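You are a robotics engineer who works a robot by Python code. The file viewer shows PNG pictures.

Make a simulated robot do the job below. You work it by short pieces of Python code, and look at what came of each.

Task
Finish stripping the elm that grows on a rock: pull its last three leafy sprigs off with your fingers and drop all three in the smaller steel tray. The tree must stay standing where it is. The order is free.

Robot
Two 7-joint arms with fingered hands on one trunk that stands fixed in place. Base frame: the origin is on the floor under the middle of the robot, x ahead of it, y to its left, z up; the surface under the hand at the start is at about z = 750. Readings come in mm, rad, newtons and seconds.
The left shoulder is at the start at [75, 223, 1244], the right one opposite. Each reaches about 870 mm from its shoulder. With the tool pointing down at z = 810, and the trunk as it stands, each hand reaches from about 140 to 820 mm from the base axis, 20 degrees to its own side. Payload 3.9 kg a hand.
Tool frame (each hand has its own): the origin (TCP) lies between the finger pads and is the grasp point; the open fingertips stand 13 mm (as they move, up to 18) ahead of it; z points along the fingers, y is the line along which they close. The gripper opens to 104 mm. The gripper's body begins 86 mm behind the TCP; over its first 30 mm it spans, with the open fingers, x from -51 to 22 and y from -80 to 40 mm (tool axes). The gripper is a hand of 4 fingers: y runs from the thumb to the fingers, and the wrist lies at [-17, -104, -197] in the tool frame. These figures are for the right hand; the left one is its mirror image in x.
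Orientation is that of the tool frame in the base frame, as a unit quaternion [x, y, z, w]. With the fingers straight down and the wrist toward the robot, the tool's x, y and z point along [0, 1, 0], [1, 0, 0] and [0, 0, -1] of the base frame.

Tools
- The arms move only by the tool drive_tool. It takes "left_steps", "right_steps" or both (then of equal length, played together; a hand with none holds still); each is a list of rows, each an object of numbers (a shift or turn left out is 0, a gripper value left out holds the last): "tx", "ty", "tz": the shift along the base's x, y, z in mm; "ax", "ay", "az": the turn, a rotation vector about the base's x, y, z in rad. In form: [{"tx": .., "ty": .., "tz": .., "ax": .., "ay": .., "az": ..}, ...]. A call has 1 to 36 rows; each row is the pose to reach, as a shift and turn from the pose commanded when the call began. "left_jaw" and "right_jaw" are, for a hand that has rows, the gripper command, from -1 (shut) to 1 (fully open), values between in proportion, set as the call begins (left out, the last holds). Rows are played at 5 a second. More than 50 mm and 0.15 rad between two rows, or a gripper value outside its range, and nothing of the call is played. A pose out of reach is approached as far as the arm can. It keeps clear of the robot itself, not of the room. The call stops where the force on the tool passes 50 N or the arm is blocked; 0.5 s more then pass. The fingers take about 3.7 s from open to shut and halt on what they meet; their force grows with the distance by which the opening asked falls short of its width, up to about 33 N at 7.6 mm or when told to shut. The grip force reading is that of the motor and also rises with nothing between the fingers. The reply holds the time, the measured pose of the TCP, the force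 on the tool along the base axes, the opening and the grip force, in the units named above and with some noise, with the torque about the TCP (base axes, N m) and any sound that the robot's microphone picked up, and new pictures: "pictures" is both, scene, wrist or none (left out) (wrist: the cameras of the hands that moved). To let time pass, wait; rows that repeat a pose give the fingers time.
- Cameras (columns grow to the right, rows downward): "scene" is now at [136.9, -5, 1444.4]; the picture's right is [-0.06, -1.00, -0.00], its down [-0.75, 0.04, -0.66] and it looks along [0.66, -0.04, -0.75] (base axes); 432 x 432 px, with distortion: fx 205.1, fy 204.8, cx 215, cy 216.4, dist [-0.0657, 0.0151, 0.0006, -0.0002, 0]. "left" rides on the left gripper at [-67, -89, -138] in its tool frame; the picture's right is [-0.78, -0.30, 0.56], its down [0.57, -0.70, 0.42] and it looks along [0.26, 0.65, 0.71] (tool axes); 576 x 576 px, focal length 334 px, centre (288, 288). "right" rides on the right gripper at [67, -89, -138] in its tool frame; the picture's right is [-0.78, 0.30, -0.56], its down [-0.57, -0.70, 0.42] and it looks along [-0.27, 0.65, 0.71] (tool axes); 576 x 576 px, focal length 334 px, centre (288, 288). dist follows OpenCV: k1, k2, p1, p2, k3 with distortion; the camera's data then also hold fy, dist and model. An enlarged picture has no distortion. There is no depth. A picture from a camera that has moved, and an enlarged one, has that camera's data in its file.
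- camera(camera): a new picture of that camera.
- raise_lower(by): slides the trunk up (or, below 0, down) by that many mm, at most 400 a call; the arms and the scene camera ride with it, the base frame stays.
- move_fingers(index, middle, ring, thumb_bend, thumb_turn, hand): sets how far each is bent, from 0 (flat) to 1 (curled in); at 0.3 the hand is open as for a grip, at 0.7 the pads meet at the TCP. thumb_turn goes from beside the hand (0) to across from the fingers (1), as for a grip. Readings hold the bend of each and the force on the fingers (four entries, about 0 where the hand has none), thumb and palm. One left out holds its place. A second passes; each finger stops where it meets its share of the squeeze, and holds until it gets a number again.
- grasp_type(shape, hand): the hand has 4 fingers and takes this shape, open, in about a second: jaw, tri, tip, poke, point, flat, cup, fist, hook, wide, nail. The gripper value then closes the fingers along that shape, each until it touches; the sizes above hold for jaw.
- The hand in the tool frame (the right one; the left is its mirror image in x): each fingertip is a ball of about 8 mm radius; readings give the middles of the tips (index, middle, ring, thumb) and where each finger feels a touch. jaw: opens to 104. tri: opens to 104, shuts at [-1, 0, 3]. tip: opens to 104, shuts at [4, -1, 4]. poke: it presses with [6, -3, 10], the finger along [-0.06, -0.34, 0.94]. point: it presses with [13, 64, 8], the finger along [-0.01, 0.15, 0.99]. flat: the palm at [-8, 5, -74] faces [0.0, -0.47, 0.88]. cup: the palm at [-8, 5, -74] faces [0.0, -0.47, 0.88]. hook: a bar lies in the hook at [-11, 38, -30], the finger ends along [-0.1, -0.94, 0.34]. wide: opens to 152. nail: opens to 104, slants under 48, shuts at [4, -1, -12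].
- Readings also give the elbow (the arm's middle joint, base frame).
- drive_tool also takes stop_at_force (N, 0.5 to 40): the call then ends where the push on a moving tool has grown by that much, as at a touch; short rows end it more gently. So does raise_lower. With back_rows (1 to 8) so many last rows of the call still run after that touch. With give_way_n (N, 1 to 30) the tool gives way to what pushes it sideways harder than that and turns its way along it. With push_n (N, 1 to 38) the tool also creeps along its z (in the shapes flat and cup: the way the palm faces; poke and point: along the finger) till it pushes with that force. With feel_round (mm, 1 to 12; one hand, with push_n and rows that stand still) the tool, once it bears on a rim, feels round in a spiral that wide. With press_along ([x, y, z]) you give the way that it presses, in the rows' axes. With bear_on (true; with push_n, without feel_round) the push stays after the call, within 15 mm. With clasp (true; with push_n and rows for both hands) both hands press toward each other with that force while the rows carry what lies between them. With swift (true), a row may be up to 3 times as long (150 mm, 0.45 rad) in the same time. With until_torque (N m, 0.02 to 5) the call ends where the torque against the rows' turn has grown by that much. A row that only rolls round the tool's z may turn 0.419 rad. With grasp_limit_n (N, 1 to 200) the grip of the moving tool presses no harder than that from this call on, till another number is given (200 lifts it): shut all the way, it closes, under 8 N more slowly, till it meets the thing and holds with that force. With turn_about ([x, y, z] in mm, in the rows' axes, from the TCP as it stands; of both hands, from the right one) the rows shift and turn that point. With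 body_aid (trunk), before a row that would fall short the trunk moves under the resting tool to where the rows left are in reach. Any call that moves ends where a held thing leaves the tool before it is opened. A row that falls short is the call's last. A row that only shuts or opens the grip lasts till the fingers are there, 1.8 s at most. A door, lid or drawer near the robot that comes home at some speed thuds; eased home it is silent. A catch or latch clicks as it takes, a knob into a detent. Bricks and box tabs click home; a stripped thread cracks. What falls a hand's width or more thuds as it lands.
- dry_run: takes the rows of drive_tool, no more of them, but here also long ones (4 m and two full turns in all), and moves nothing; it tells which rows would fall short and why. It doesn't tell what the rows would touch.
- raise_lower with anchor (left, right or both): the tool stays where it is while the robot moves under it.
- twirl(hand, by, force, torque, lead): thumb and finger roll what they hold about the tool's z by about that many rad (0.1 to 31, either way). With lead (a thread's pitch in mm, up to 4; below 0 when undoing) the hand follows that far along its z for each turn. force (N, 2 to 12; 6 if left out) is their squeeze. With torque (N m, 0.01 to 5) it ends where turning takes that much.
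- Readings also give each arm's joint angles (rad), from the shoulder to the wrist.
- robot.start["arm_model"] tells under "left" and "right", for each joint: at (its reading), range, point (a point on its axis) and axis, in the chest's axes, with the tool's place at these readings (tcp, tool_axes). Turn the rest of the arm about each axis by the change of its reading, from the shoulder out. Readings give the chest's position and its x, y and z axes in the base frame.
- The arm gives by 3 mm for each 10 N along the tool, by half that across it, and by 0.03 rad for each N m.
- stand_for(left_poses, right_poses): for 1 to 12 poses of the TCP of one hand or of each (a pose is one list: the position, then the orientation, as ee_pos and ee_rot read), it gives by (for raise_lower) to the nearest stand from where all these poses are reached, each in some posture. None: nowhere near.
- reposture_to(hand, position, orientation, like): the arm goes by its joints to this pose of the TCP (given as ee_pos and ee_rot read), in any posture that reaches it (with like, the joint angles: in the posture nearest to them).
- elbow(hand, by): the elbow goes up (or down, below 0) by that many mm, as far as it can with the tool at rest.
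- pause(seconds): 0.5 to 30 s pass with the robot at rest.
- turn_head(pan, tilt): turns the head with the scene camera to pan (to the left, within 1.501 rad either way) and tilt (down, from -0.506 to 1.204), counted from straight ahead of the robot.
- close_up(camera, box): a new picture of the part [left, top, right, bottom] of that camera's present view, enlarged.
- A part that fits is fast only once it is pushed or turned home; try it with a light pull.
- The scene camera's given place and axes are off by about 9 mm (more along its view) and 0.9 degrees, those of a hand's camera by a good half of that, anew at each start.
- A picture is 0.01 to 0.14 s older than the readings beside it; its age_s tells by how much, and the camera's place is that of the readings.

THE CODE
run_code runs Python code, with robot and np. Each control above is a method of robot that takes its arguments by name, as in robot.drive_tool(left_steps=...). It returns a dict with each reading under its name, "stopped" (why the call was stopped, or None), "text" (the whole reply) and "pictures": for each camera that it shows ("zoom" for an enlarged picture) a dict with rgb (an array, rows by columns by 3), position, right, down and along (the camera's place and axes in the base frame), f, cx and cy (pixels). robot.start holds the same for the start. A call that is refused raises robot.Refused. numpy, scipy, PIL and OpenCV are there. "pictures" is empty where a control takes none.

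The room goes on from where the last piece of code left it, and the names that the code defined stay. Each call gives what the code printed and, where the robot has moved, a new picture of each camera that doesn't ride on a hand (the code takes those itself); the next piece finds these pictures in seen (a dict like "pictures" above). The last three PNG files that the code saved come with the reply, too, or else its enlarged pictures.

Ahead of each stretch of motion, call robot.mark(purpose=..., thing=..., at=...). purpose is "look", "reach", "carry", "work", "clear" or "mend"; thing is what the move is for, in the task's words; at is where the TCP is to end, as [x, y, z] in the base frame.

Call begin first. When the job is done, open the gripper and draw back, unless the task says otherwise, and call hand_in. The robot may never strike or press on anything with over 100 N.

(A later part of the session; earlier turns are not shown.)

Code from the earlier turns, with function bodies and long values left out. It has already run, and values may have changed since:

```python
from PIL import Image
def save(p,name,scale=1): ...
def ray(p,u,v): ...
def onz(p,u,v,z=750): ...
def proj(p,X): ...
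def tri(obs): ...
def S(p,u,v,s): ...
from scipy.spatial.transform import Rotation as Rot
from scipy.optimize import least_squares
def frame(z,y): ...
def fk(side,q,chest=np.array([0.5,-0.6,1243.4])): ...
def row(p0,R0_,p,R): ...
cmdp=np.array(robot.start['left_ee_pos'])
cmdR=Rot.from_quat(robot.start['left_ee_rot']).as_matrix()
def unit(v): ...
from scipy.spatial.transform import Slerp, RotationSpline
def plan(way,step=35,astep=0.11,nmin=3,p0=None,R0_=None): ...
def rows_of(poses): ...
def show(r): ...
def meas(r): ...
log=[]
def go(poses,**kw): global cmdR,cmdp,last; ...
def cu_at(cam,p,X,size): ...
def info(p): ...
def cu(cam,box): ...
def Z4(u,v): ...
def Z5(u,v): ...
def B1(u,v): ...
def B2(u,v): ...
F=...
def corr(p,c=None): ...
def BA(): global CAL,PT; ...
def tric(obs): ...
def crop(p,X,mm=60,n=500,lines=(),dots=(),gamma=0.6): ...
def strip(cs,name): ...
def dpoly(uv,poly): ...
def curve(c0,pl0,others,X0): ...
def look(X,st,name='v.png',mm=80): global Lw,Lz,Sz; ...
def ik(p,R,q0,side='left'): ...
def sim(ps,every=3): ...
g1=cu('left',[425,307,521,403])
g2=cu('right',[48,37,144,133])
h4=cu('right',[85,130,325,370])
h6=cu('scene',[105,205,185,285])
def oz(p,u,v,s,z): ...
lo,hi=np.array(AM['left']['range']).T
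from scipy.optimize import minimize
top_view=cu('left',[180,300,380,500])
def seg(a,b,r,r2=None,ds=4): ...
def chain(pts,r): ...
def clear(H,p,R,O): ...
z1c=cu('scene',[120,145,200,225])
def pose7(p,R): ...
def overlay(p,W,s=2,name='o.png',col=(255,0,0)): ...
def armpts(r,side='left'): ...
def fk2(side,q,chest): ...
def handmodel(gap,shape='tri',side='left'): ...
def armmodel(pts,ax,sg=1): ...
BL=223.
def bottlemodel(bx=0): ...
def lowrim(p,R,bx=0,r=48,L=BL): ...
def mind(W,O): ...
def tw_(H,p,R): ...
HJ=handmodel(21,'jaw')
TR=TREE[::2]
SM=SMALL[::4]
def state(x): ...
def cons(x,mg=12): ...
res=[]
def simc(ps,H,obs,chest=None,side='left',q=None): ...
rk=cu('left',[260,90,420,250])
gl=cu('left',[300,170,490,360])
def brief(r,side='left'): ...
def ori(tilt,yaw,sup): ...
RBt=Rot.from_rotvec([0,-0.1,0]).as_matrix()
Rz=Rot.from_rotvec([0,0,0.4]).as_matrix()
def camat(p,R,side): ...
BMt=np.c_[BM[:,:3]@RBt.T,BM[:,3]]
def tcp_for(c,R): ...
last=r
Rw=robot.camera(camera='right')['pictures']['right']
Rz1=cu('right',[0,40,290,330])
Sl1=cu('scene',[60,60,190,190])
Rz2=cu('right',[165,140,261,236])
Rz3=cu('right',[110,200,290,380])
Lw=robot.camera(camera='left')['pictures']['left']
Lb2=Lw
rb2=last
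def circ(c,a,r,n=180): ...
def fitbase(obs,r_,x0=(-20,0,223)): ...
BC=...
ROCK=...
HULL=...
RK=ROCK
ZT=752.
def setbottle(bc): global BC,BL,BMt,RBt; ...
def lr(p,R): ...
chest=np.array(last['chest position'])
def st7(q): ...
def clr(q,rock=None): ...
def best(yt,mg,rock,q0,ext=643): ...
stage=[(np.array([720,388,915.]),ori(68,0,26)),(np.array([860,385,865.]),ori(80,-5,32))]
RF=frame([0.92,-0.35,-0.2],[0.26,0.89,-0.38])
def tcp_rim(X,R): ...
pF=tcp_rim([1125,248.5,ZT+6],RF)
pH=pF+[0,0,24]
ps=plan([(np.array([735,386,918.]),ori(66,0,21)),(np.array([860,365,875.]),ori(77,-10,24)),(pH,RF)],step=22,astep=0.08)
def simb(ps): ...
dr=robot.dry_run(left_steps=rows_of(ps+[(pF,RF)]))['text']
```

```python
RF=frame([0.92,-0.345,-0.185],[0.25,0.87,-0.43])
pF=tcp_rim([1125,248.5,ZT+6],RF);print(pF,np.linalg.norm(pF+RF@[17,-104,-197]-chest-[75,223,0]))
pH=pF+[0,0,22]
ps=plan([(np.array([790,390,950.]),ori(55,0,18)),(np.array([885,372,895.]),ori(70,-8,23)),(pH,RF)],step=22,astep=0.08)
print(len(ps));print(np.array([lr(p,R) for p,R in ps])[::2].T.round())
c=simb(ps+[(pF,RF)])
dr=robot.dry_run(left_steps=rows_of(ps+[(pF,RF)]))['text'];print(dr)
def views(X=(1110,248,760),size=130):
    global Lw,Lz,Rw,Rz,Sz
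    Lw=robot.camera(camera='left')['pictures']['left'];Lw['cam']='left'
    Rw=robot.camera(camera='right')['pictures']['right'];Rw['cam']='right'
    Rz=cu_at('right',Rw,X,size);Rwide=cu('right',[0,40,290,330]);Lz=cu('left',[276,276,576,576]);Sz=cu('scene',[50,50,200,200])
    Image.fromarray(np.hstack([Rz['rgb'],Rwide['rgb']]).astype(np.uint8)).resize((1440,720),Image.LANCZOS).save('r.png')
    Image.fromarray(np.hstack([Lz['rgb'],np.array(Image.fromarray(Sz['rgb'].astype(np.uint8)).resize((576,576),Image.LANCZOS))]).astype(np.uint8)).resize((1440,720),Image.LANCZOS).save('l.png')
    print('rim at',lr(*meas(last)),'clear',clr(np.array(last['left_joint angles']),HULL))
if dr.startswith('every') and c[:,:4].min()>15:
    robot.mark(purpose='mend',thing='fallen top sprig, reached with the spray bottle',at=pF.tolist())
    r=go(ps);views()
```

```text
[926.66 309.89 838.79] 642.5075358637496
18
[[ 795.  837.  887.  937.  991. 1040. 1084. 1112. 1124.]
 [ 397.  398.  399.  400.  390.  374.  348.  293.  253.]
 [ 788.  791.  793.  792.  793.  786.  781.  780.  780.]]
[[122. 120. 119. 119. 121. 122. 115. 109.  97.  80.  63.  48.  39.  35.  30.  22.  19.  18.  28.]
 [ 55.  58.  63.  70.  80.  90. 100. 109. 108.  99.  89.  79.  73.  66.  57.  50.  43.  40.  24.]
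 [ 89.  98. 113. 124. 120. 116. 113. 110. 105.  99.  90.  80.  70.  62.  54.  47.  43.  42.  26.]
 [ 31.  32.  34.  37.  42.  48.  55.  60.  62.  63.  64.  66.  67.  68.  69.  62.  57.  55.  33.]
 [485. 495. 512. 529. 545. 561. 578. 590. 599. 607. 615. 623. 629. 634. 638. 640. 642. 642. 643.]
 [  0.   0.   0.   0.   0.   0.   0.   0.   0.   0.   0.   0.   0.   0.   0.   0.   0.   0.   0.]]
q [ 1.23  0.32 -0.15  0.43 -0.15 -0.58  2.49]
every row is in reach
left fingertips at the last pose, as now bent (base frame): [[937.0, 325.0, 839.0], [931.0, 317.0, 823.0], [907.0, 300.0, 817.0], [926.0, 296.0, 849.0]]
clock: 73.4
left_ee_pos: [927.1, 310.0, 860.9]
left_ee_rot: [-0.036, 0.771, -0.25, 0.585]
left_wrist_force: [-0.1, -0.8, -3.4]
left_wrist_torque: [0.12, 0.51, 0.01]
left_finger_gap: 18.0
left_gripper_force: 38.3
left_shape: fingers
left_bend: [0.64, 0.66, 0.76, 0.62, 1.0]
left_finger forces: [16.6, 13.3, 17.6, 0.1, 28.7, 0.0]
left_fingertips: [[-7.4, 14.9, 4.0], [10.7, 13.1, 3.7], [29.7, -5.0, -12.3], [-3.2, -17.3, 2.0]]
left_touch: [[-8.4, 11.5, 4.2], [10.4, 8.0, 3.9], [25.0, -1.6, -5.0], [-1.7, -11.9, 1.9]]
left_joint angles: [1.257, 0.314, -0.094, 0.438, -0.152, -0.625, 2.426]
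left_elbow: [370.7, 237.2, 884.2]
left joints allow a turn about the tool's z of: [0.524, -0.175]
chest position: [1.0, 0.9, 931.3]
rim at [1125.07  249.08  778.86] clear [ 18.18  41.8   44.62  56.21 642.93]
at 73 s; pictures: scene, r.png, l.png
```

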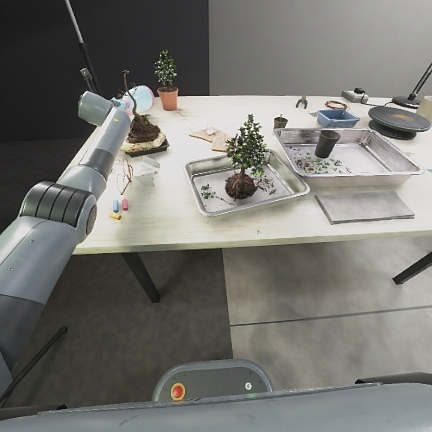

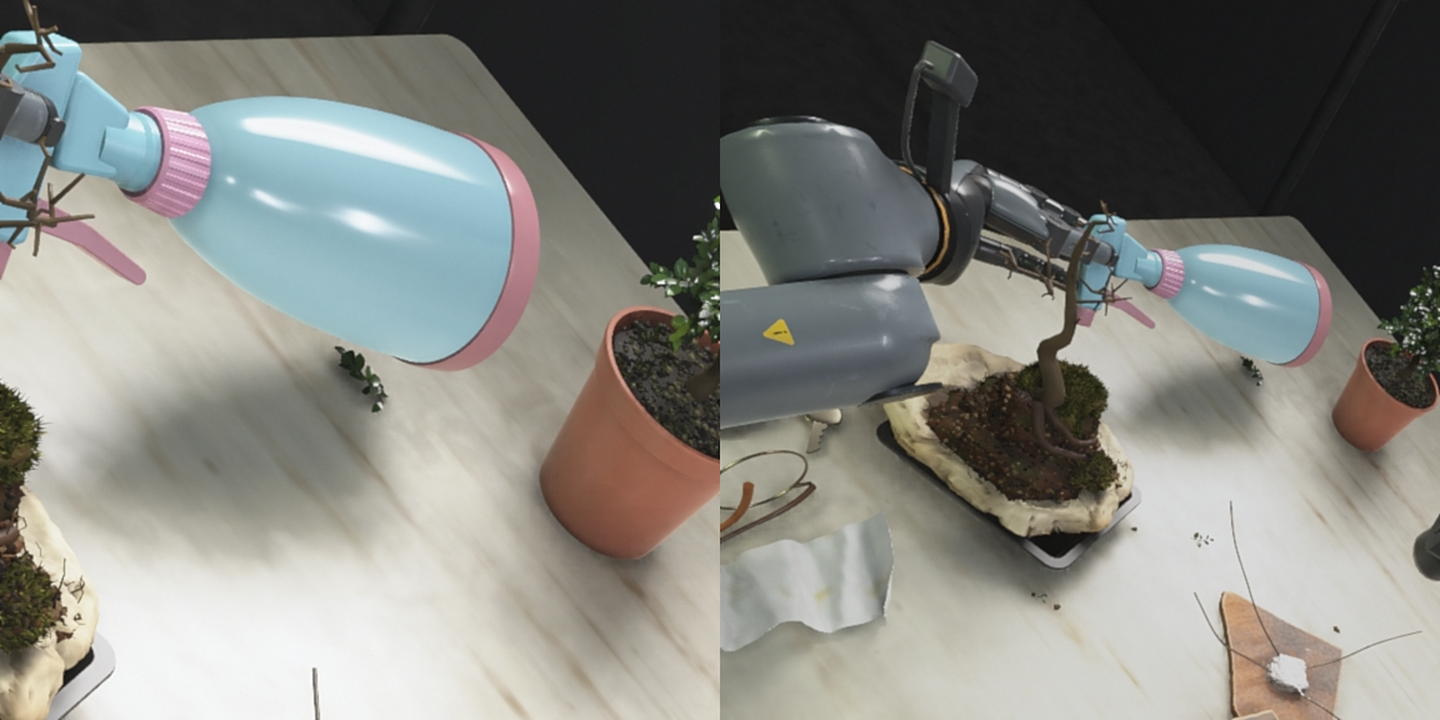

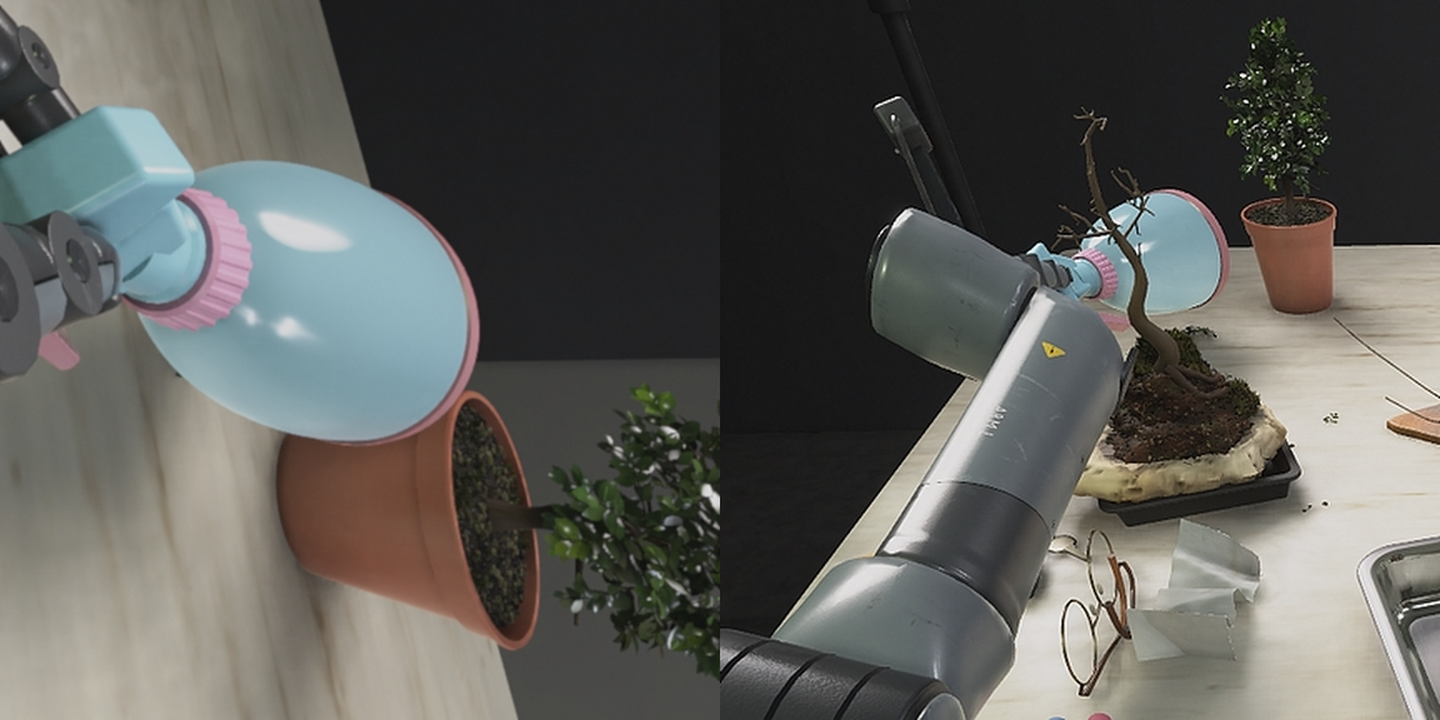

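```python
bc=fitbase([(Rz,1.25,[(510,158),(533,197),(540,240),(528,300),(495,352),(450,371)]),(Sz,720/432,[(1200-720,198),(1222-720,225),(1229-720,255),(1222-720,288)]),(Lz,1.25,[(440,227),(470,280),(480,330),(468,385),(430,425)])],last)
setbottle(bc);print('rim',lr(*meas(last)))
print('sprig',oz(Rz,336,347,1.25,760),oz(Rz,385,404,1.25,760))
p,R,pts,ax=st7(np.array(last['left_joint angles']))
Rwide=cu('right',[0,40,290,330])
overlay(Rwide,np.vstack([armmodel(pts,ax)[-4:],tw_(HJ,p,R)[-20:]]),1.5,'o1.png')
overlay(Sz,np.vstack([armmodel(pts,ax)[-4:],tw_(HJ,p,R)[-20:]]),2,'o2.png')
print(pts[5],ax[5],pts[5]+95*ax[5])
```

```text
base in tool [-13.48  12.35 215.01] 215.78476306592083 res [1.1 0.7 0.6 0.4 0.5 1.2 0.8 1.1 0.8 0.8 0.5 2.3 1.6 0.2 1. ]
rim [1124.72  254.89  778.29]
sprig [1110.65  265.87  760.  ] [1112.92  232.05  760.  ]
[716.   282.05 928.64] [ 0.   -0.86 -0.52] [716.31 200.78 879.44]
at 73 s; pictures: o1.png, o2.png
```

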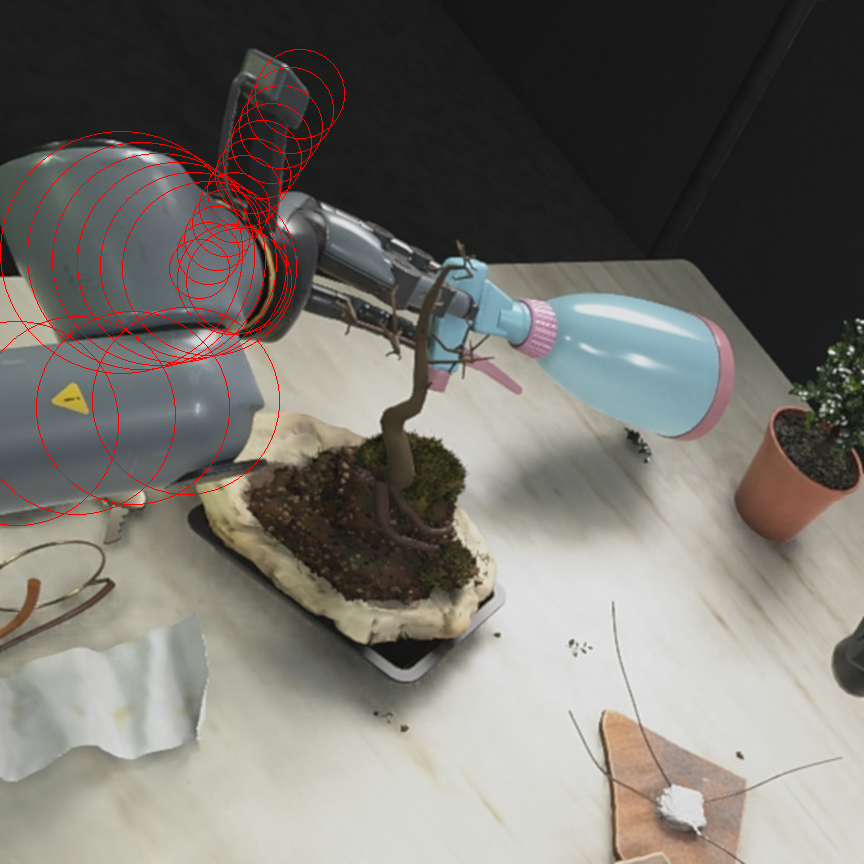

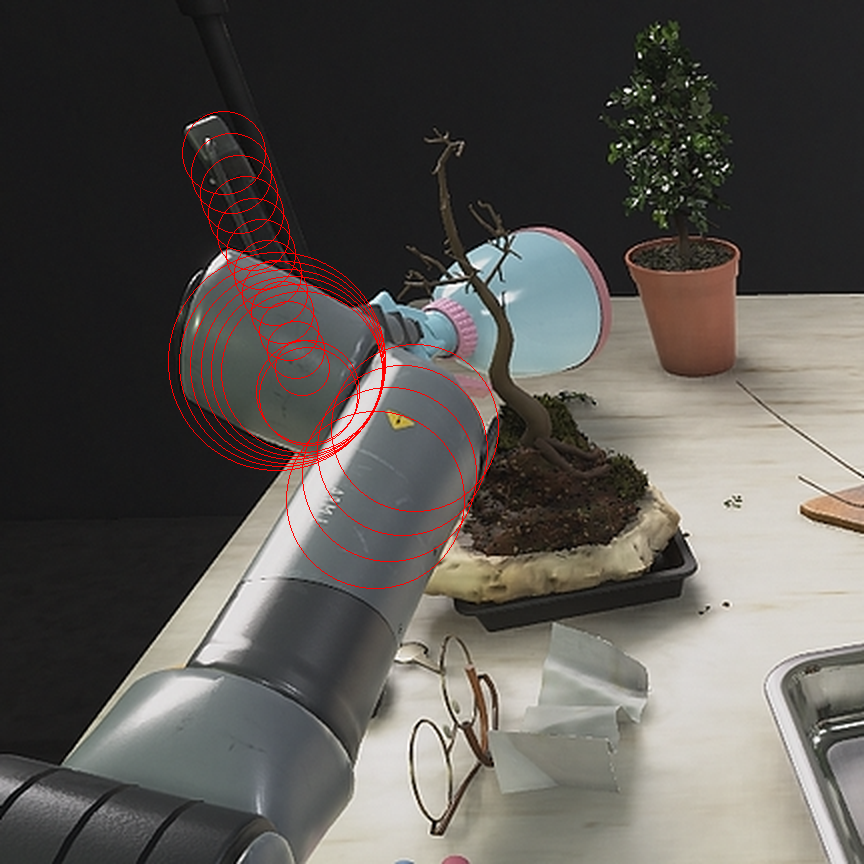

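```python
RF=Rot.from_rotvec([0,0,-0.018]).as_matrix()@RF
off=meas(last)[0]-cmdp;print(off)
pF=tcp_rim([1126,244.5,753],RF)-off;print(pF,np.linalg.norm(pF+RF@[17,-104,-197]-chest-[75,223,0]))
ps=[((cmdp+pF+[0,0,18])/2,Slerp([0,1],Rot.from_matrix([cmdR,RF]))(0.5).as_matrix())]+[(pF+[0,0,s],RF) for s in (18,14,11,8,6,4,2,0,0,0)]
c=simb(ps)
dr=robot.dry_run(left_steps=rows_of(ps))['text'];print(dr)
if dr.startswith('every') and c[:,:4].min()>12:
    r=go(ps,stop_at_force=1.8);views()
```

```text
[0.44 0.11 0.11]
[928.59 303.51 834.26] 643.9292744066391
[[ 18.  18.  20.  21.  23.  24.  25.  26.  28.  28.  28.]
 [ 35.  31.  28.  26.  23.  22.  21.  19.  18.  18.  18.]
 [ 40.  38.  35.  33.  31.  29.  28.  27.  25.  25.  25.]
 [ 51.  47.  43.  40.  37.  35.  33.  31.  29.  29.  29.]
 [643. 644. 644. 644. 644. 644. 644. 644. 644. 644. 644.]
 [  0.   0.   0.   0.   0.   0.   0.   0.   0.   0.   0.]]
q [ 1.24  0.3  -0.12  0.38 -0.17 -0.55  2.46]
every row is in reach
left fingertips at the last pose, as now bent (base frame): [[939.0, 319.0, 834.0], [933.0, 310.0, 818.0], [908.0, 294.0, 813.0], [928.0, 290.0, 844.0]]
clock: 75.8
left_ee_pos: [928.5, 304.0, 833.4]
left_ee_rot: [-0.03, 0.768, -0.254, 0.586]
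left_wrist_force: [-0.4, -0.2, -2.3]
left_mean force: [-0.14, -0.05, -3.34]
left_wrist_torque: [0.1, 0.27, 0.0]
left_finger_gap: 18.0
left_gripper_force: 36.7
left_shape: fingers
left_bend: [0.64, 0.66, 0.76, 0.62, 1.0]
left_finger forces: [16.8, 13.3, 14.5, 0.1, 28.6, 0.0]
left_fingertips: [[-7.4, 14.9, 4.0], [10.7, 13.1, 3.7], [28.1, -4.8, -12.0], [-3.2, -17.3, 2.0]]
left_touch: [[-8.6, 11.2, 4.2], [11.1, 7.8, 3.8], [24.8, -1.4, -4.4], [-2.2, -11.9, 1.2]]
left_joint angles: [1.244, 0.298, -0.115, 0.379, -0.182, -0.545, 2.477]
left_elbow: [371.1, 233.7, 880.7]
left joints allow a turn about the tool's z of: [0.349, -0.175]
chest position: [0.9, 0.8, 931.3]
rim at [1126.03  246.15  752.47] clear [ 27.92  18.69  24.96  29.42 644.22]
at 76 s; pictures: scene, r.png, l.png
```

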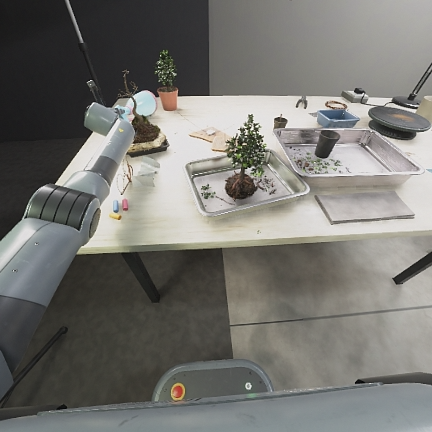

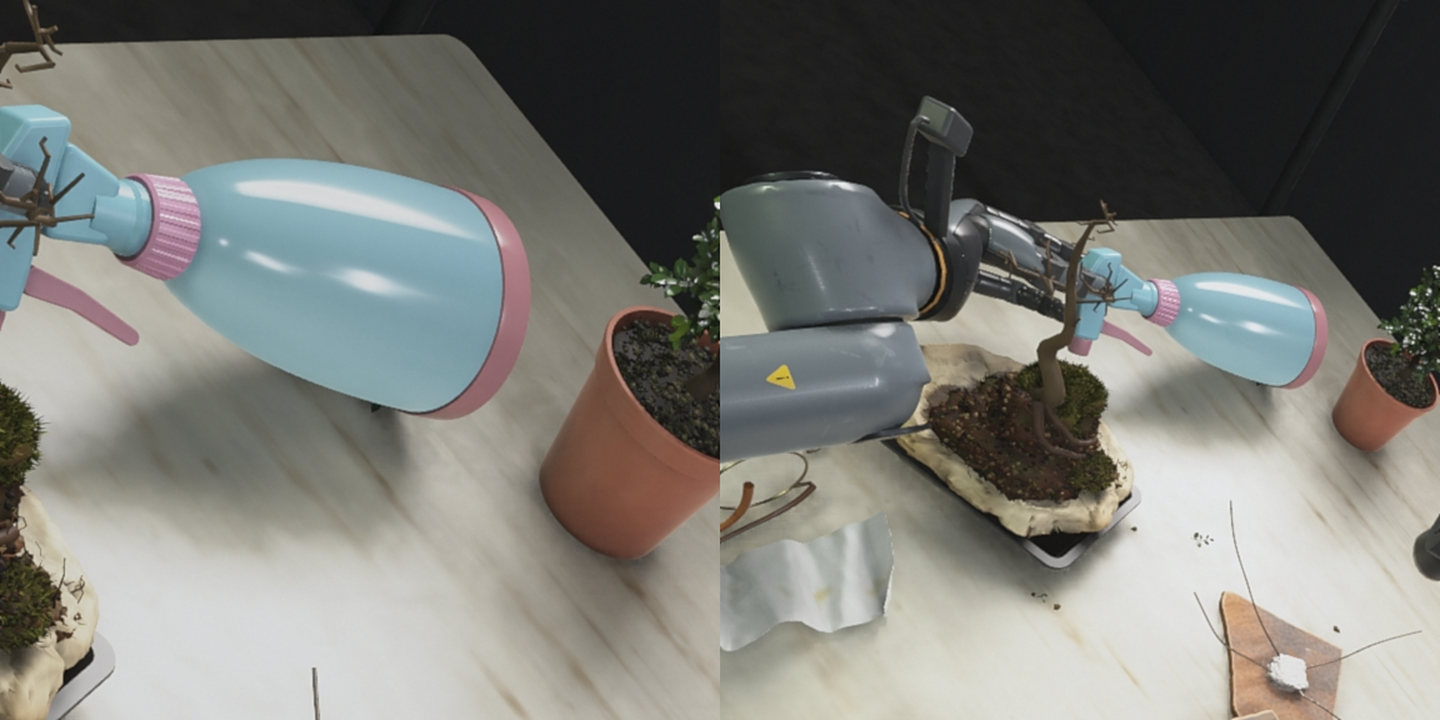

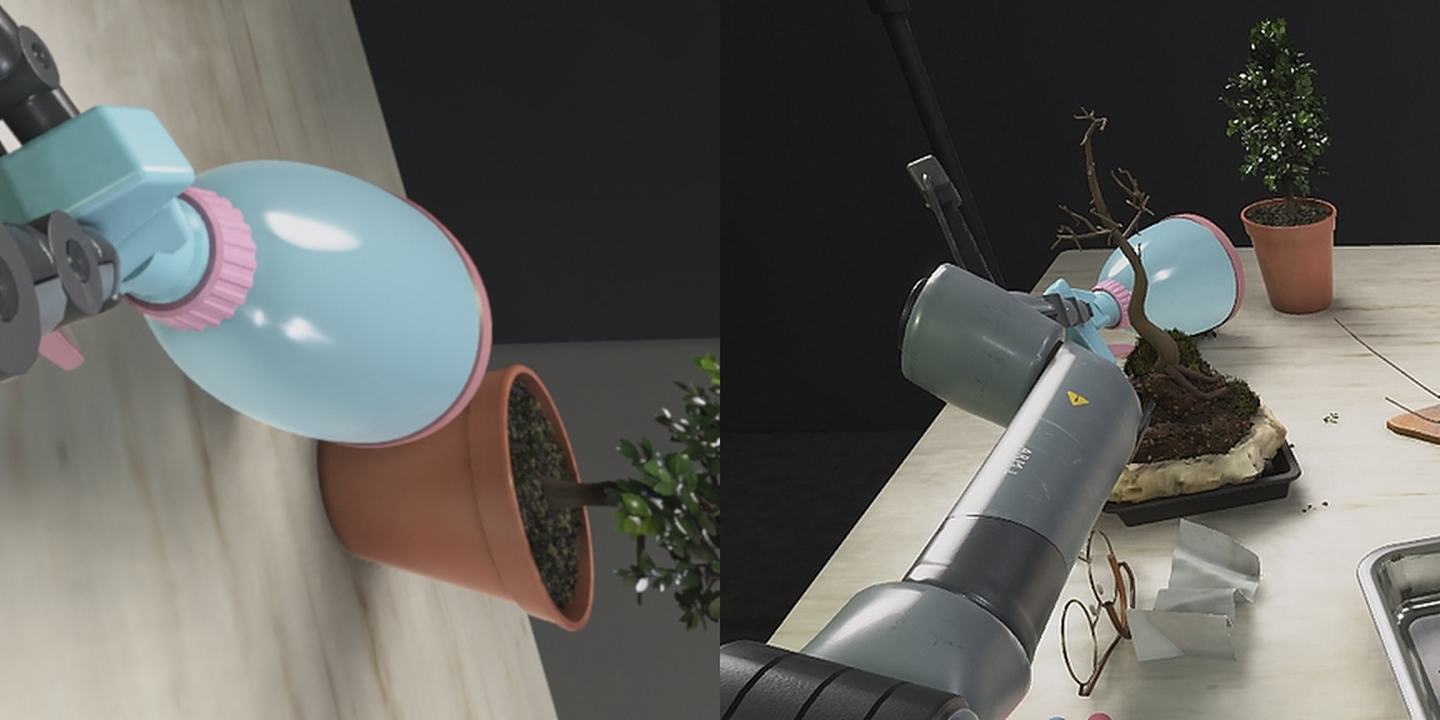

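```python
k0=cu('right',[165,140,261,236]);ks0=cu('scene',[135,95,165,125])
def tilt_by(R,deg,yaw=0):
    a=(R@RBt)[:,2];h=unit(np.cross([0,0,1],a));return Rot.from_rotvec([0,0,np.radians(yaw)]).as_matrix()@Rot.from_rotvec(h*np.radians(deg)).as_matrix()@R
X0=lr(cmdp,cmdR);dd=unit([-0.95,0.31,0]);R0c=cmdR
ps=[]
for t in (0.15,0.4,0.7,1):
    R=tilt_by(R0c,3*t);ps.append((tcp_rim(X0+dd*11*t,R),R))
c=simb(ps)
dr=robot.dry_run(left_steps=rows_of(ps))['text'];print(dr)
if dr.startswith('every') and c[:,:4].min()>10:
    r=go(ps)
    k1=cu('right',[165,140,261,236]);ks1=cu('scene',[135,95,165,125])
    Image.fromarray(np.hstack([k0['rgb'][200:420,190:410],k1['rgb'][200:420,190:410]]).astype(np.uint8)).resize((1320,660),Image.LANCZOS).save('r.png')
    Image.fromarray(np.hstack([ks0['rgb'],ks1['rgb']]).astype(np.uint8)).resize((1296,648),Image.LANCZOS).save('s.png')
```

```text
[[ 26.  24.  22.  21.]
 [ 20.  23.  27.  31.]
 [ 27.  30.  34.  38.]
 [ 31.  34.  38.  42.]
 [644. 643. 642. 641.]
 [  0.   0.   0.   0.]]
q [ 1.23  0.3  -0.08  0.48 -0.13 -0.67  2.36]
every row is in reach
left fingertips at the last pose, as now bent (base frame): [[933.0, 321.0, 845.0], [926.0, 313.0, 829.0], [902.0, 296.0, 825.0], [922.0, 292.0, 855.0]]
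clock: 77.1
left_ee_pos: [923.4, 305.9, 845.0]
left_ee_rot: [-0.029, 0.786, -0.252, 0.564]
left_wrist_force: [0.5, 0.6, -2.7]
left_wrist_torque: [0.09, 0.33, -0.02]
left_finger_gap: 18.0
left_gripper_force: 37.3
left_shape: fingers
left_bend: [0.64, 0.66, 0.76, 0.62, 1.0]
left_finger forces: [16.7, 13.5, 15.5, 0.0, 28.5, 0.1]
left_fingertips: [[-7.4, 14.9, 4.0], [10.7, 13.1, 3.7], [28.1, -4.8, -12.0], [-3.2, -17.3, 2.0]]
left_touch: [[-8.7, 10.9, 3.8], [11.1, 7.5, 4.8], [24.7, -2.0, -5.0], [-1.9, -11.6, 2.4]]
left_joint angles: [1.237, 0.305, -0.075, 0.468, -0.119, -0.665, 2.351]
left_elbow: [373.7, 239.3, 882.0]
left joints allow a turn about the tool's z of: [0.524, -0.175]
chest position: [1.0, 0.9, 931.3]
at 77 s; pictures: scene, r.png, s.png
```

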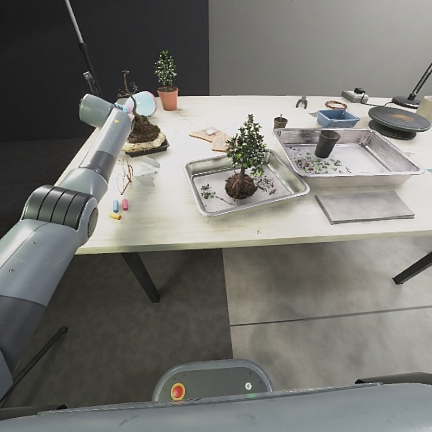

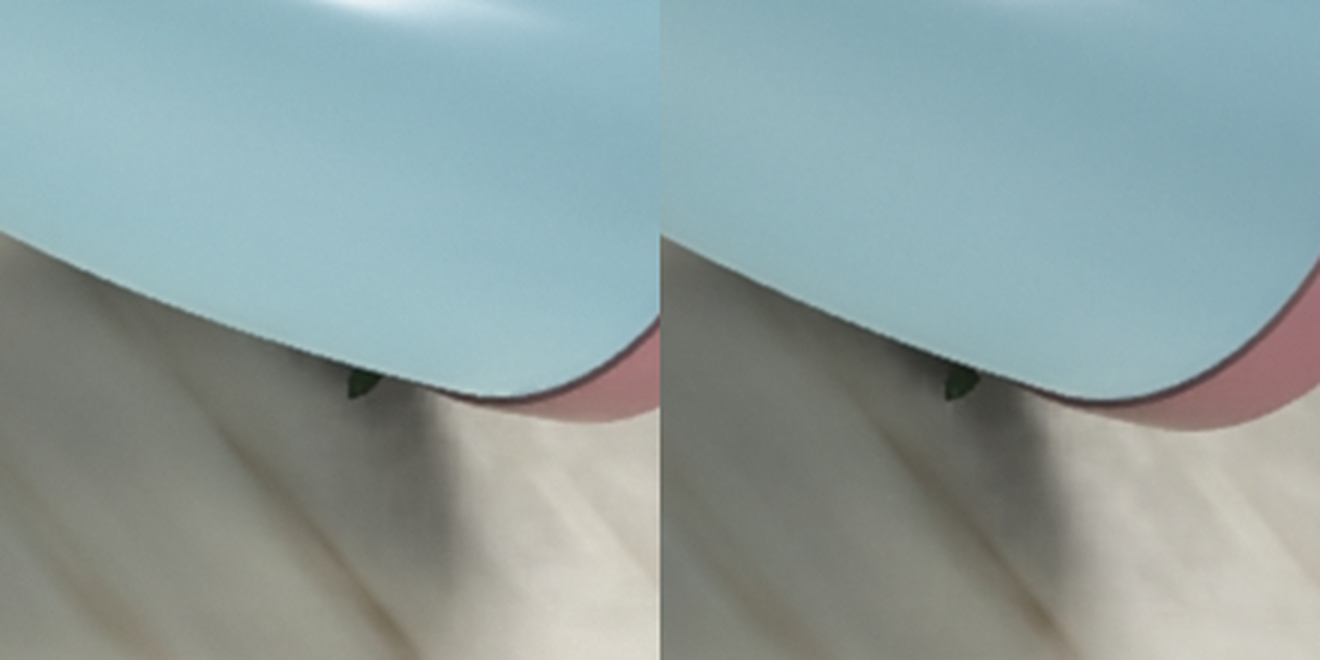

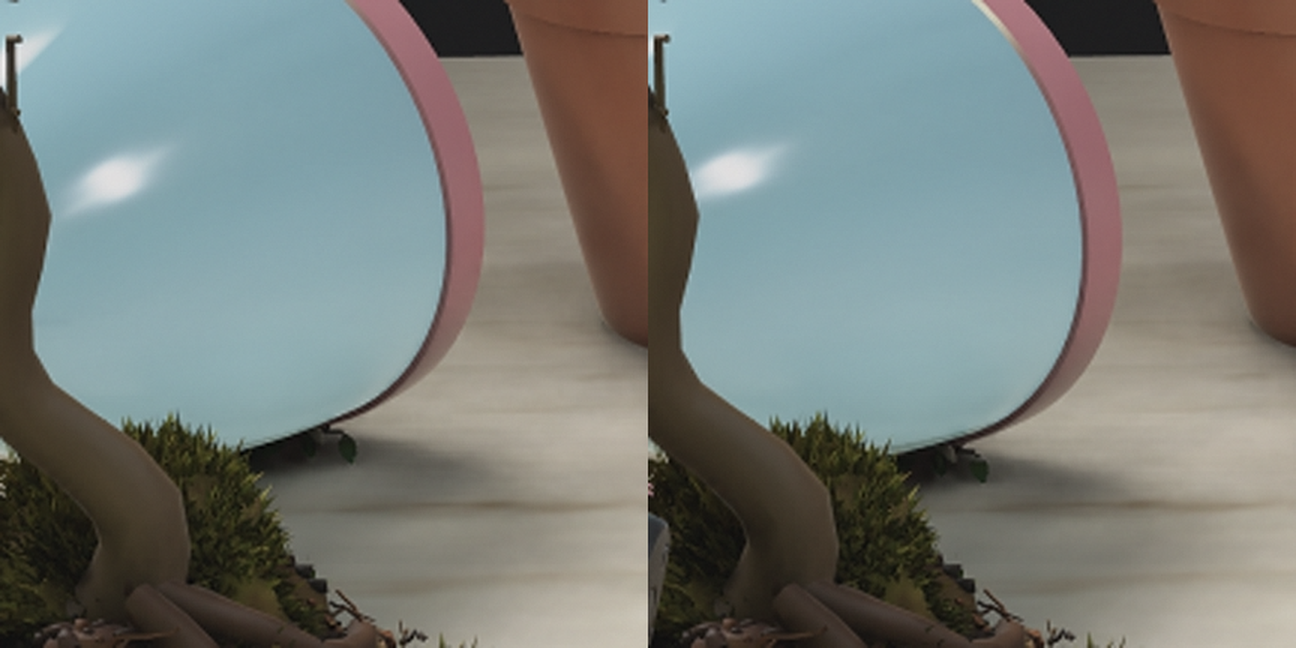

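```python
ab=(cmdR@RBt)[:,2];print('slope',np.degrees(np.arcsin(-ab[2])),'yaw',np.degrees(np.arctan2(ab[1],ab[0])))
CP=cmdR.T@(lr(cmdp,cmdR)-14*ab-cmdp)  # contact point in the tool frame
C0=cmdp+cmdR@CP;print(C0)
def drag(wps,step=12):
    way=[(np.array([x,y,C0[2]+dz]),tilt_by(R0c,ds,dy)) for x,y,dz,ds,dy in wps]
    return [(c-R@CP,R) for c,R in plan(way,step=step,astep=0.04,p0=cmdp+cmdR@CP)]
R0c=cmdR
ps=drag([(1060,300,0,4,6),(990,350,0,8,13),(900,368,0,8,18),(790,372,0,8,20)],step=20)
c=simb(ps);sim([(p-chest+[0.5,-0.6,1243.4],R) for p,R in ps])
print(robot.dry_run(left_steps=rows_of(ps))['text'])
```

```text
slope 11.920785774460983 yaw -16.708082363493048
[1101.98  251.74  755.78]
[[ 22.  25.  32.  39.  48.  58.  70.  80.  82.  88.  96. 104. 113. 117. 118. 118. 119. 120. 121. 121. 122.]
 [ 32.  31.  29.  28.  27.  28.  33.  37.  39.  41.  47.  46.  41.  37.  33.  30.  27.  25.  23.  21.  21.]
 [ 37.  36.  37.  38.  40.  43.  46.  49.  53.  54.  57.  62.  57.  50.  48.  50.  49.  48.  46.  42.  41.]
 [ 43.  46.  41.  33.  26.  19.  14.  10.   6.  -0.  -4.  -7.  -8.  -8.  -6.  -1.   7.  16.  23.  27.  28.]
 [639. 633. 625. 616. 606. 596. 585. 574. 562. 545. 527. 510. 492. 474. 455. 437. 418. 400. 384. 375. 372.]
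 [  0.   0.   0.   0.   0.   0.   0.   0.   0.   0.   0.   0.   0.   0.   0.   0.   0.   0.   0.   0.   0.]]
q [ 0.48  0.2   0.03  2.04 -0.43 -1.7   2.23]
0 [ 919.  307. 1158.] [ 1.21  0.3  -0.07  0.52 -0.14 -0.7   2.36] 0.0 el [ 371.  240. 1185.] wr [ 712.  278. 1235.] cam [ 799.  299. 1288.]
3 [ 888.  329. 1168.] [ 1.09  0.31 -0.03  0.8  -0.18 -0.94  2.34] 0.0 el [ 358.  254. 1152.] wr [ 688.  283. 1256.] cam [ 775.  310. 1304.]
6 [ 847.  351. 1177.] [ 0.98  0.32  0.01  1.05 -0.22 -1.15  2.32] 0.0 el [ 344.  265. 1124.] wr [ 656.  289. 1274.] cam [ 743.  323. 1318.]
9 [ 798.  362. 1182.] [ 0.87  0.3   0.04  1.29 -0.28 -1.33  2.31] 0.0 el [ 326.  270. 1094.] wr [ 615.  285. 1285.] cam [ 701.  325. 1326.]
12 [ 741.  364. 1182.] [ 0.73  0.26  0.05  1.55 -0.34 -1.48  2.3 ] 0.0 el [ 300.  270. 1060.] wr [ 563.  277. 1285.] cam [ 646.  322. 1326.]
15 [ 684.  362. 1182.] [ 0.61  0.23  0.04  1.79 -0.38 -1.59  2.27] 0.0 el [ 272.  269. 1032.] wr [ 508.  271. 1285.] cam [ 590.  318. 1326.]
18 [ 630.  361. 1182.] [ 0.5   0.21  0.04  1.99 -0.42 -1.68  2.24] 0.0 el [ 245.  268. 1011.] wr [ 455.  267. 1285.] cam [ 536.  315. 1326.]
20 [ 617.  360. 1182.] [ 0.48  0.2   0.03  2.04 -0.43 -1.7   2.23] 0.0 el [ 238.  267. 1006.] wr [ 443.  265. 1285.] cam [ 524.  314. 1326.]
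every row is in reach
left fingertips at the last pose, as now bent (base frame): [[622.0, 380.0, 869.0], [616.0, 369.0, 854.0], [598.0, 346.0, 852.0], [623.0, 349.0, 879.0]]
at 77 s; pictures: scene
```

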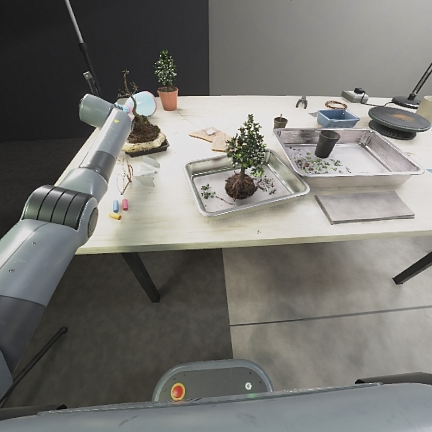

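```python
ps=drag([(1060,298,0,4,6)],step=10)
c=simb(ps)
dr=robot.dry_run(left_steps=rows_of(ps))['text'];print(dr)
def peek(X):
    global k1,ks1,Rw,Sw
    Rw=robot.camera(camera='right')['pictures']['right'];Rw['cam']='right'
    Sw=robot.camera(camera='scene')['pictures']['scene'];Sw['cam']='scene'
    k1=cu_at('right',Rw,X,96);ks1=cu_at('scene',Sw,X,45)
    global pk
    pk=[crop(q,X,130,n=650,dots=[(X,2)],gamma=0.7) for q in (k1,ks1)];strip(pk,'p.png')
if dr.startswith('every') and c[:,:4].min()>15:
    robot.mark(purpose='mend',thing='fallen top sprig, drawn nearer with the spray bottle',at=ps[-1][0].tolist())
    r=go(ps);p,R=meas(r);print(p+R@CP);peek(p+R@CP)
```

```text
[[ 21.  23.  26.  29.  32.  35.  38.  40.  41.]
 [ 32.  30.  29.  28.  26.  25.  26.  26.  26.]
 [ 37.  36.  35.  36.  36.  37.  38.  39.  39.]
 [ 43.  44.  46.  43.  38.  34.  31.  30.  30.]
 [640. 636. 631. 627. 622. 618. 614. 612. 611.]
 [  0.   0.   0.   0.   0.   0.   0.   0.   0.]]
q [ 1.07  0.31 -0.02  0.84 -0.19 -0.98  2.34]
every row is in reach
left fingertips at the last pose, as now bent (base frame): [[892.0, 348.0, 857.0], [884.0, 339.0, 842.0], [861.0, 320.0, 839.0], [884.0, 318.0, 867.0]]
clock: 79.2
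left_ee_pos: [882.5, 331.6, 856.3]
left_ee_rot: [-0.075, 0.803, -0.212, 0.551]
left_wrist_force: [0.3, -0.1, -3.1]
left_wrist_torque: [0.08, 0.35, 0.0]
left_finger_gap: 18.0
left_gripper_force: 36.0
left_shape: fingers
left_bend: [0.64, 0.66, 0.76, 0.62, 1.0]
left_finger forces: [16.7, 13.3, 15.3, 0.0, 28.3, 0.0]
left_fingertips: [[-7.4, 14.9, 4.0], [10.7, 13.1, 3.7], [28.1, -4.8, -12.0], [-3.2, -17.3, 2.0]]
left_touch: [[-9.4, 10.9, 4.0], [11.3, 7.6, 3.9], [25.6, -1.5, -4.9], [-2.8, -11.8, 2.1]]
left_joint angles: [1.073, 0.332, -0.054, 0.845, -0.162, -0.981, 2.358]
left_elbow: [355.3, 259.1, 834.6]
left joints allow a turn about the tool's z of: [1.047, -0.698]
chest position: [1.2, 0.0, 927.8]
[1060.2   298.11  754.46]
at 79 s; pictures: scene, p.png
```

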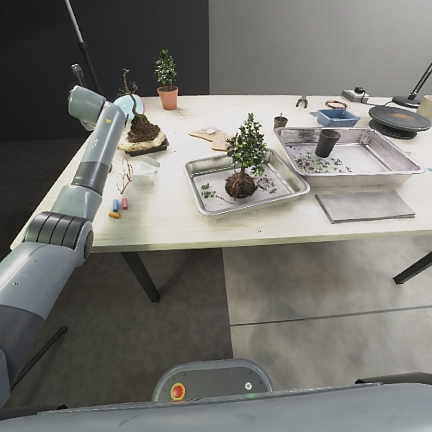

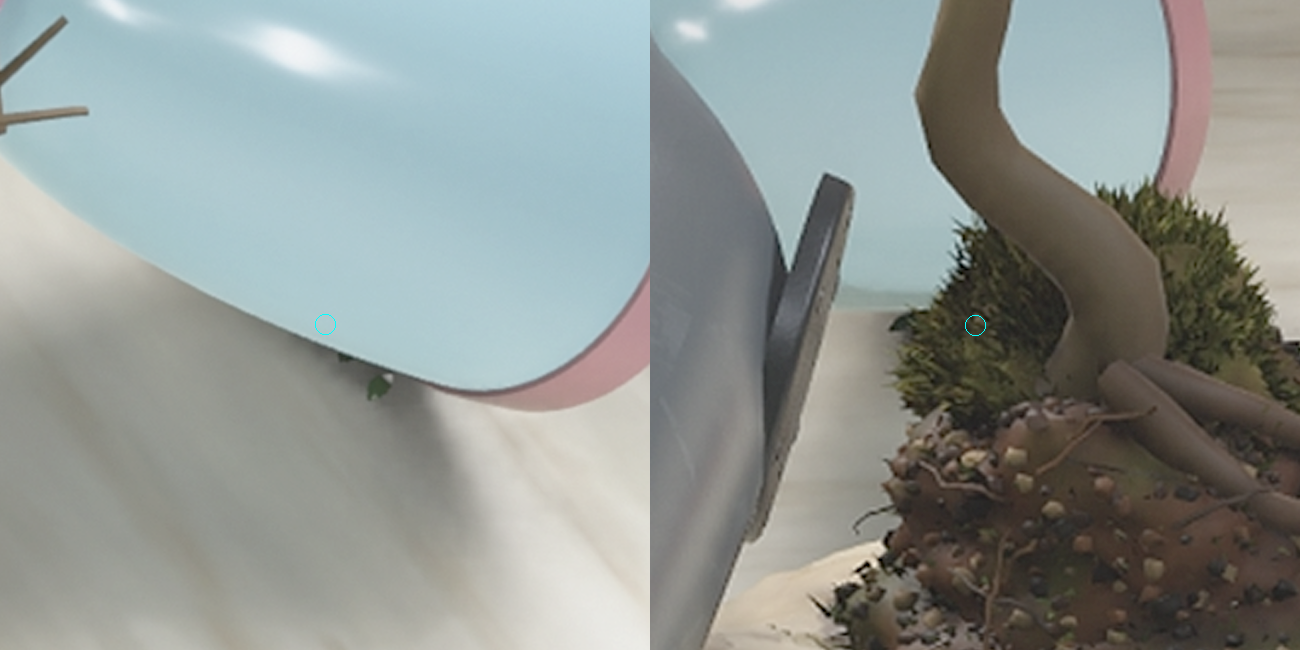

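```python
chest=np.array(last['chest position'])+[0,0,120]
rest=[(990,350,0,6,12),(900,372,0,7,17),(785,376,0,7,19)]
ps=drag(rest,step=20)
c=simb([(cmdp+[0,0,z],cmdR) for z in (90,60,30,0)]+ps)
print(robot.dry_run(left_steps=[{'tz':-120.}],right_steps=[{'tz':-120.}])['text'])
if c[4:,:4].min()>15:
    r=robot.raise_lower(by=120,anchor='both');last=r;log.append(r);show(r);chest=np.array(last['chest position'])
    p,R=meas(r);print(p+R@CP,p-cmdp);peek(p+R@CP)
```

```text
[[ 68.  53.  42.  41.  44.  52.  65.  78.  86.  91.  98. 107. 115. 123. 123. 123. 123. 123. 124. 124. 125. 125.]
 [ 81.  62.  43.  26.  26.  26.  29.  34.  37.  39.  45.  50.  47.  44.  40.  36.  33.  30.  27.  25.  24.  24.]
 [132. 111.  90.  67.  67.  66.  66.  68.  69.  71.  71.  67.  62.  54.  48.  47.  51.  48.  49.  45.  41.  40.]
 [132. 117.  87.  57.  57.  58.  60.  62.  63.  60.  55.  52.  51.  52.  55.  61.  65.  68.  68.  68.  68.  68.]
 [611. 612. 615. 619. 616. 609. 597. 584. 570. 555. 539. 522. 505. 488. 470. 452. 434. 415. 397. 382. 372. 369.]
 [  0.   0.   0.   0.   0.   0.   0.   0.   0.   0.   0.   0.   0.   0.   0.   0.   0.   0.   0.   0.   0.   0.]]
q [ 0.15  0.19 -0.04  2.02 -0.45 -1.38  2.39]
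every row is in reach
left fingertips at the last pose, as now bent (base frame): [[892.0, 348.0, 737.0], [884.0, 339.0, 722.0], [861.0, 320.0, 719.0], [884.0, 318.0, 747.0]]
right fingertips at the last pose, as now bent (base frame): [[649.0, -76.0, 1033.0], [659.0, -97.0, 1032.0], [668.0, -119.0, 1036.0], [544.0, -134.0, 1023.0]]
clock: 81.8
left_ee_pos: [882.1, 331.2, 857.2]
left_ee_rot: [-0.074, 0.803, -0.213, 0.551]
left_wrist_force: [0.4, -0.4, -2.1]
left_wrist_torque: [0.07, 0.3, 0.01]
left_finger_gap: 18.0
left_gripper_force: 35.6
left_shape: fingers
left_bend: [0.64, 0.66, 0.76, 0.62, 1.0]
left_finger forces: [16.8, 13.5, 14.6, 0.0, 28.4, 0.0]
left_fingertips: [[-7.4, 14.9, 4.0], [10.7, 13.1, 3.7], [28.1, -4.8, -12.0], [-3.2, -17.3, 2.0]]
left_touch: [[-9.3, 10.9, 4.0], [10.8, 7.9, 3.2], [25.4, -1.8, -5.2], [-1.8, -12.3, 1.9]]
left_joint angles: [0.951, 0.288, -0.106, 0.7, -0.278, -0.74, 2.531]
left_elbow: [338.3, 257.4, 919.0]
chest position: [0.7, -0.4, 1050.1]
[1059.77  297.17  755.48] [-0.31 -0.38 -0.57]
at 82 s; pictures: scene, p.png
```

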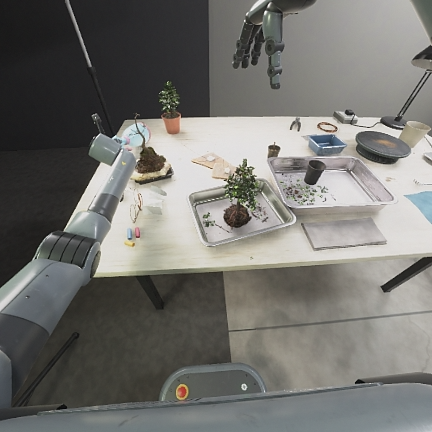

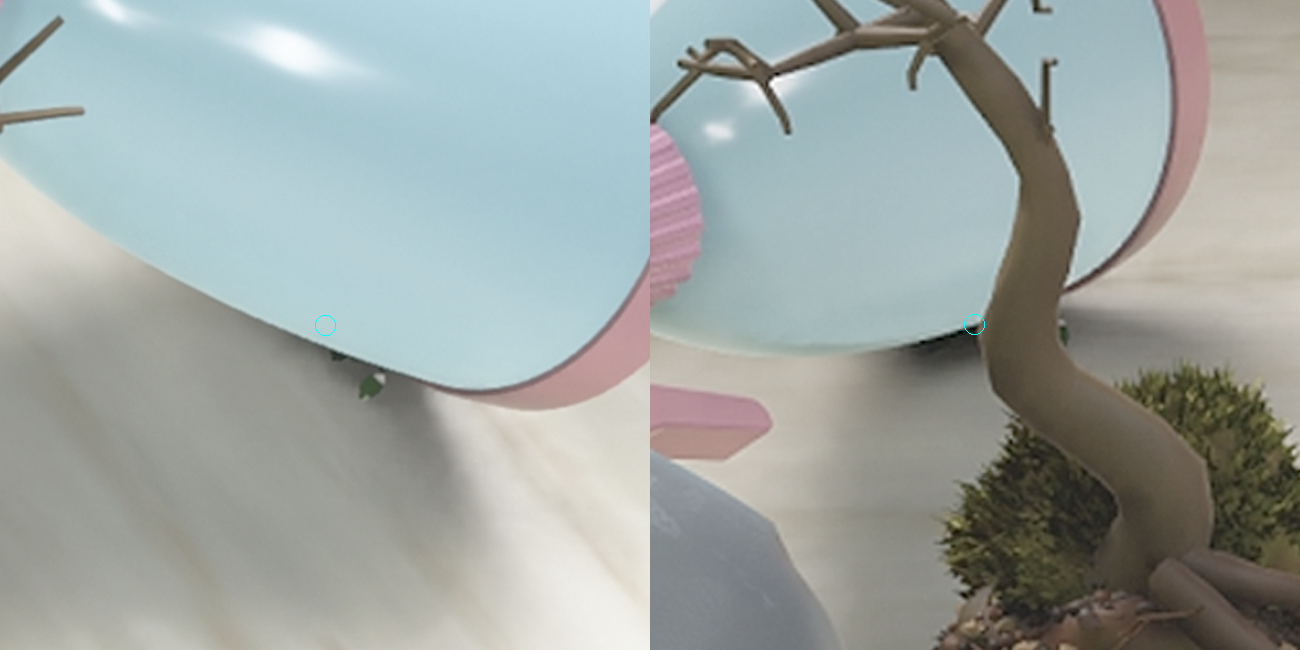

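```python
ps=drag([(1000,346,0.3,6,11),(920,371,0.5,6,16)],step=14)
c=simb(ps)
dr=robot.dry_run(left_steps=rows_of(ps))['text'];print(dr)
if dr.startswith('every') and c[:,:4].min()>15:
    robot.mark(purpose='mend',thing='fallen top sprig, drawn nearer with the spray bottle',at=ps[-1][0].tolist())
    r=go(ps);p,R=meas(r);print(p+R@CP);peek(p+R@CP);chest=np.array(last['chest position'])
    save(cu('right',[0,40,290,330]),'r.png',1.5)
```

```text
[[ 43.  48.  57.  66.  75.  84.  87.  92.  96. 101. 107. 113. 118. 121. 122.]
 [ 26.  26.  27.  30.  34.  37.  39.  40.  43.  47.  51.  50.  48.  47.  46.]
 [ 68.  67.  68.  68.  69.  71.  72.  72.  73.  71.  68.  66.  60.  57.  56.]
 [ 57.  58.  59.  61.  62.  63.  65.  64.  59.  56.  53.  51.  51.  51.  51.]
 [618. 613. 606. 597. 589. 580. 570. 559. 548. 537. 526. 514. 504. 498. 496.]
 [  0.   0.   0.   0.   0.   0.   0.   0.   0.   0.   0.   0.   0.   0.   0.]]
q [ 0.49  0.26 -0.01  1.5  -0.37 -1.18  2.46]
every row is in reach
left fingertips at the last pose, as now bent (base frame): [[749.0, 390.0, 864.0], [743.0, 381.0, 848.0], [724.0, 358.0, 846.0], [748.0, 359.0, 874.0]]
clock: 85.4
left_ee_pos: [743.3, 372.9, 865.1]
left_ee_rot: [-0.15, 0.803, -0.161, 0.554]
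left_wrist_force: [1.0, 0.1, -3.3]
left_wrist_torque: [0.02, 0.36, 0.03]
left_finger_gap: 18.0
left_gripper_force: 37.1
left_shape: fingers
left_bend: [0.64, 0.66, 0.76, 0.62, 1.0]
left_finger forces: [16.6, 13.6, 16.1, 0.0, 28.4, 0.0]
left_fingertips: [[-7.4, 14.9, 4.0], [10.7, 13.1, 3.7], [28.1, -4.8, -12.0], [-3.2, -17.3, 2.0]]
left_touch: [[-9.6, 10.8, 4.1], [10.9, 7.4, 3.7], [25.2, -2.1, -5.0], [-2.4, -12.9, 1.8]]
left_joint angles: [0.497, 0.255, -0.012, 1.501, -0.375, -1.183, 2.463]
left_elbow: [242.2, 278.3, 818.7]
left joints allow a turn about the tool's z of: [1.571, -2.618]
chest position: [1.5, 0.3, 1049.1]
[920.5  371.09 757.09]
at 85 s; pictures: scene, p.png, r.png
```

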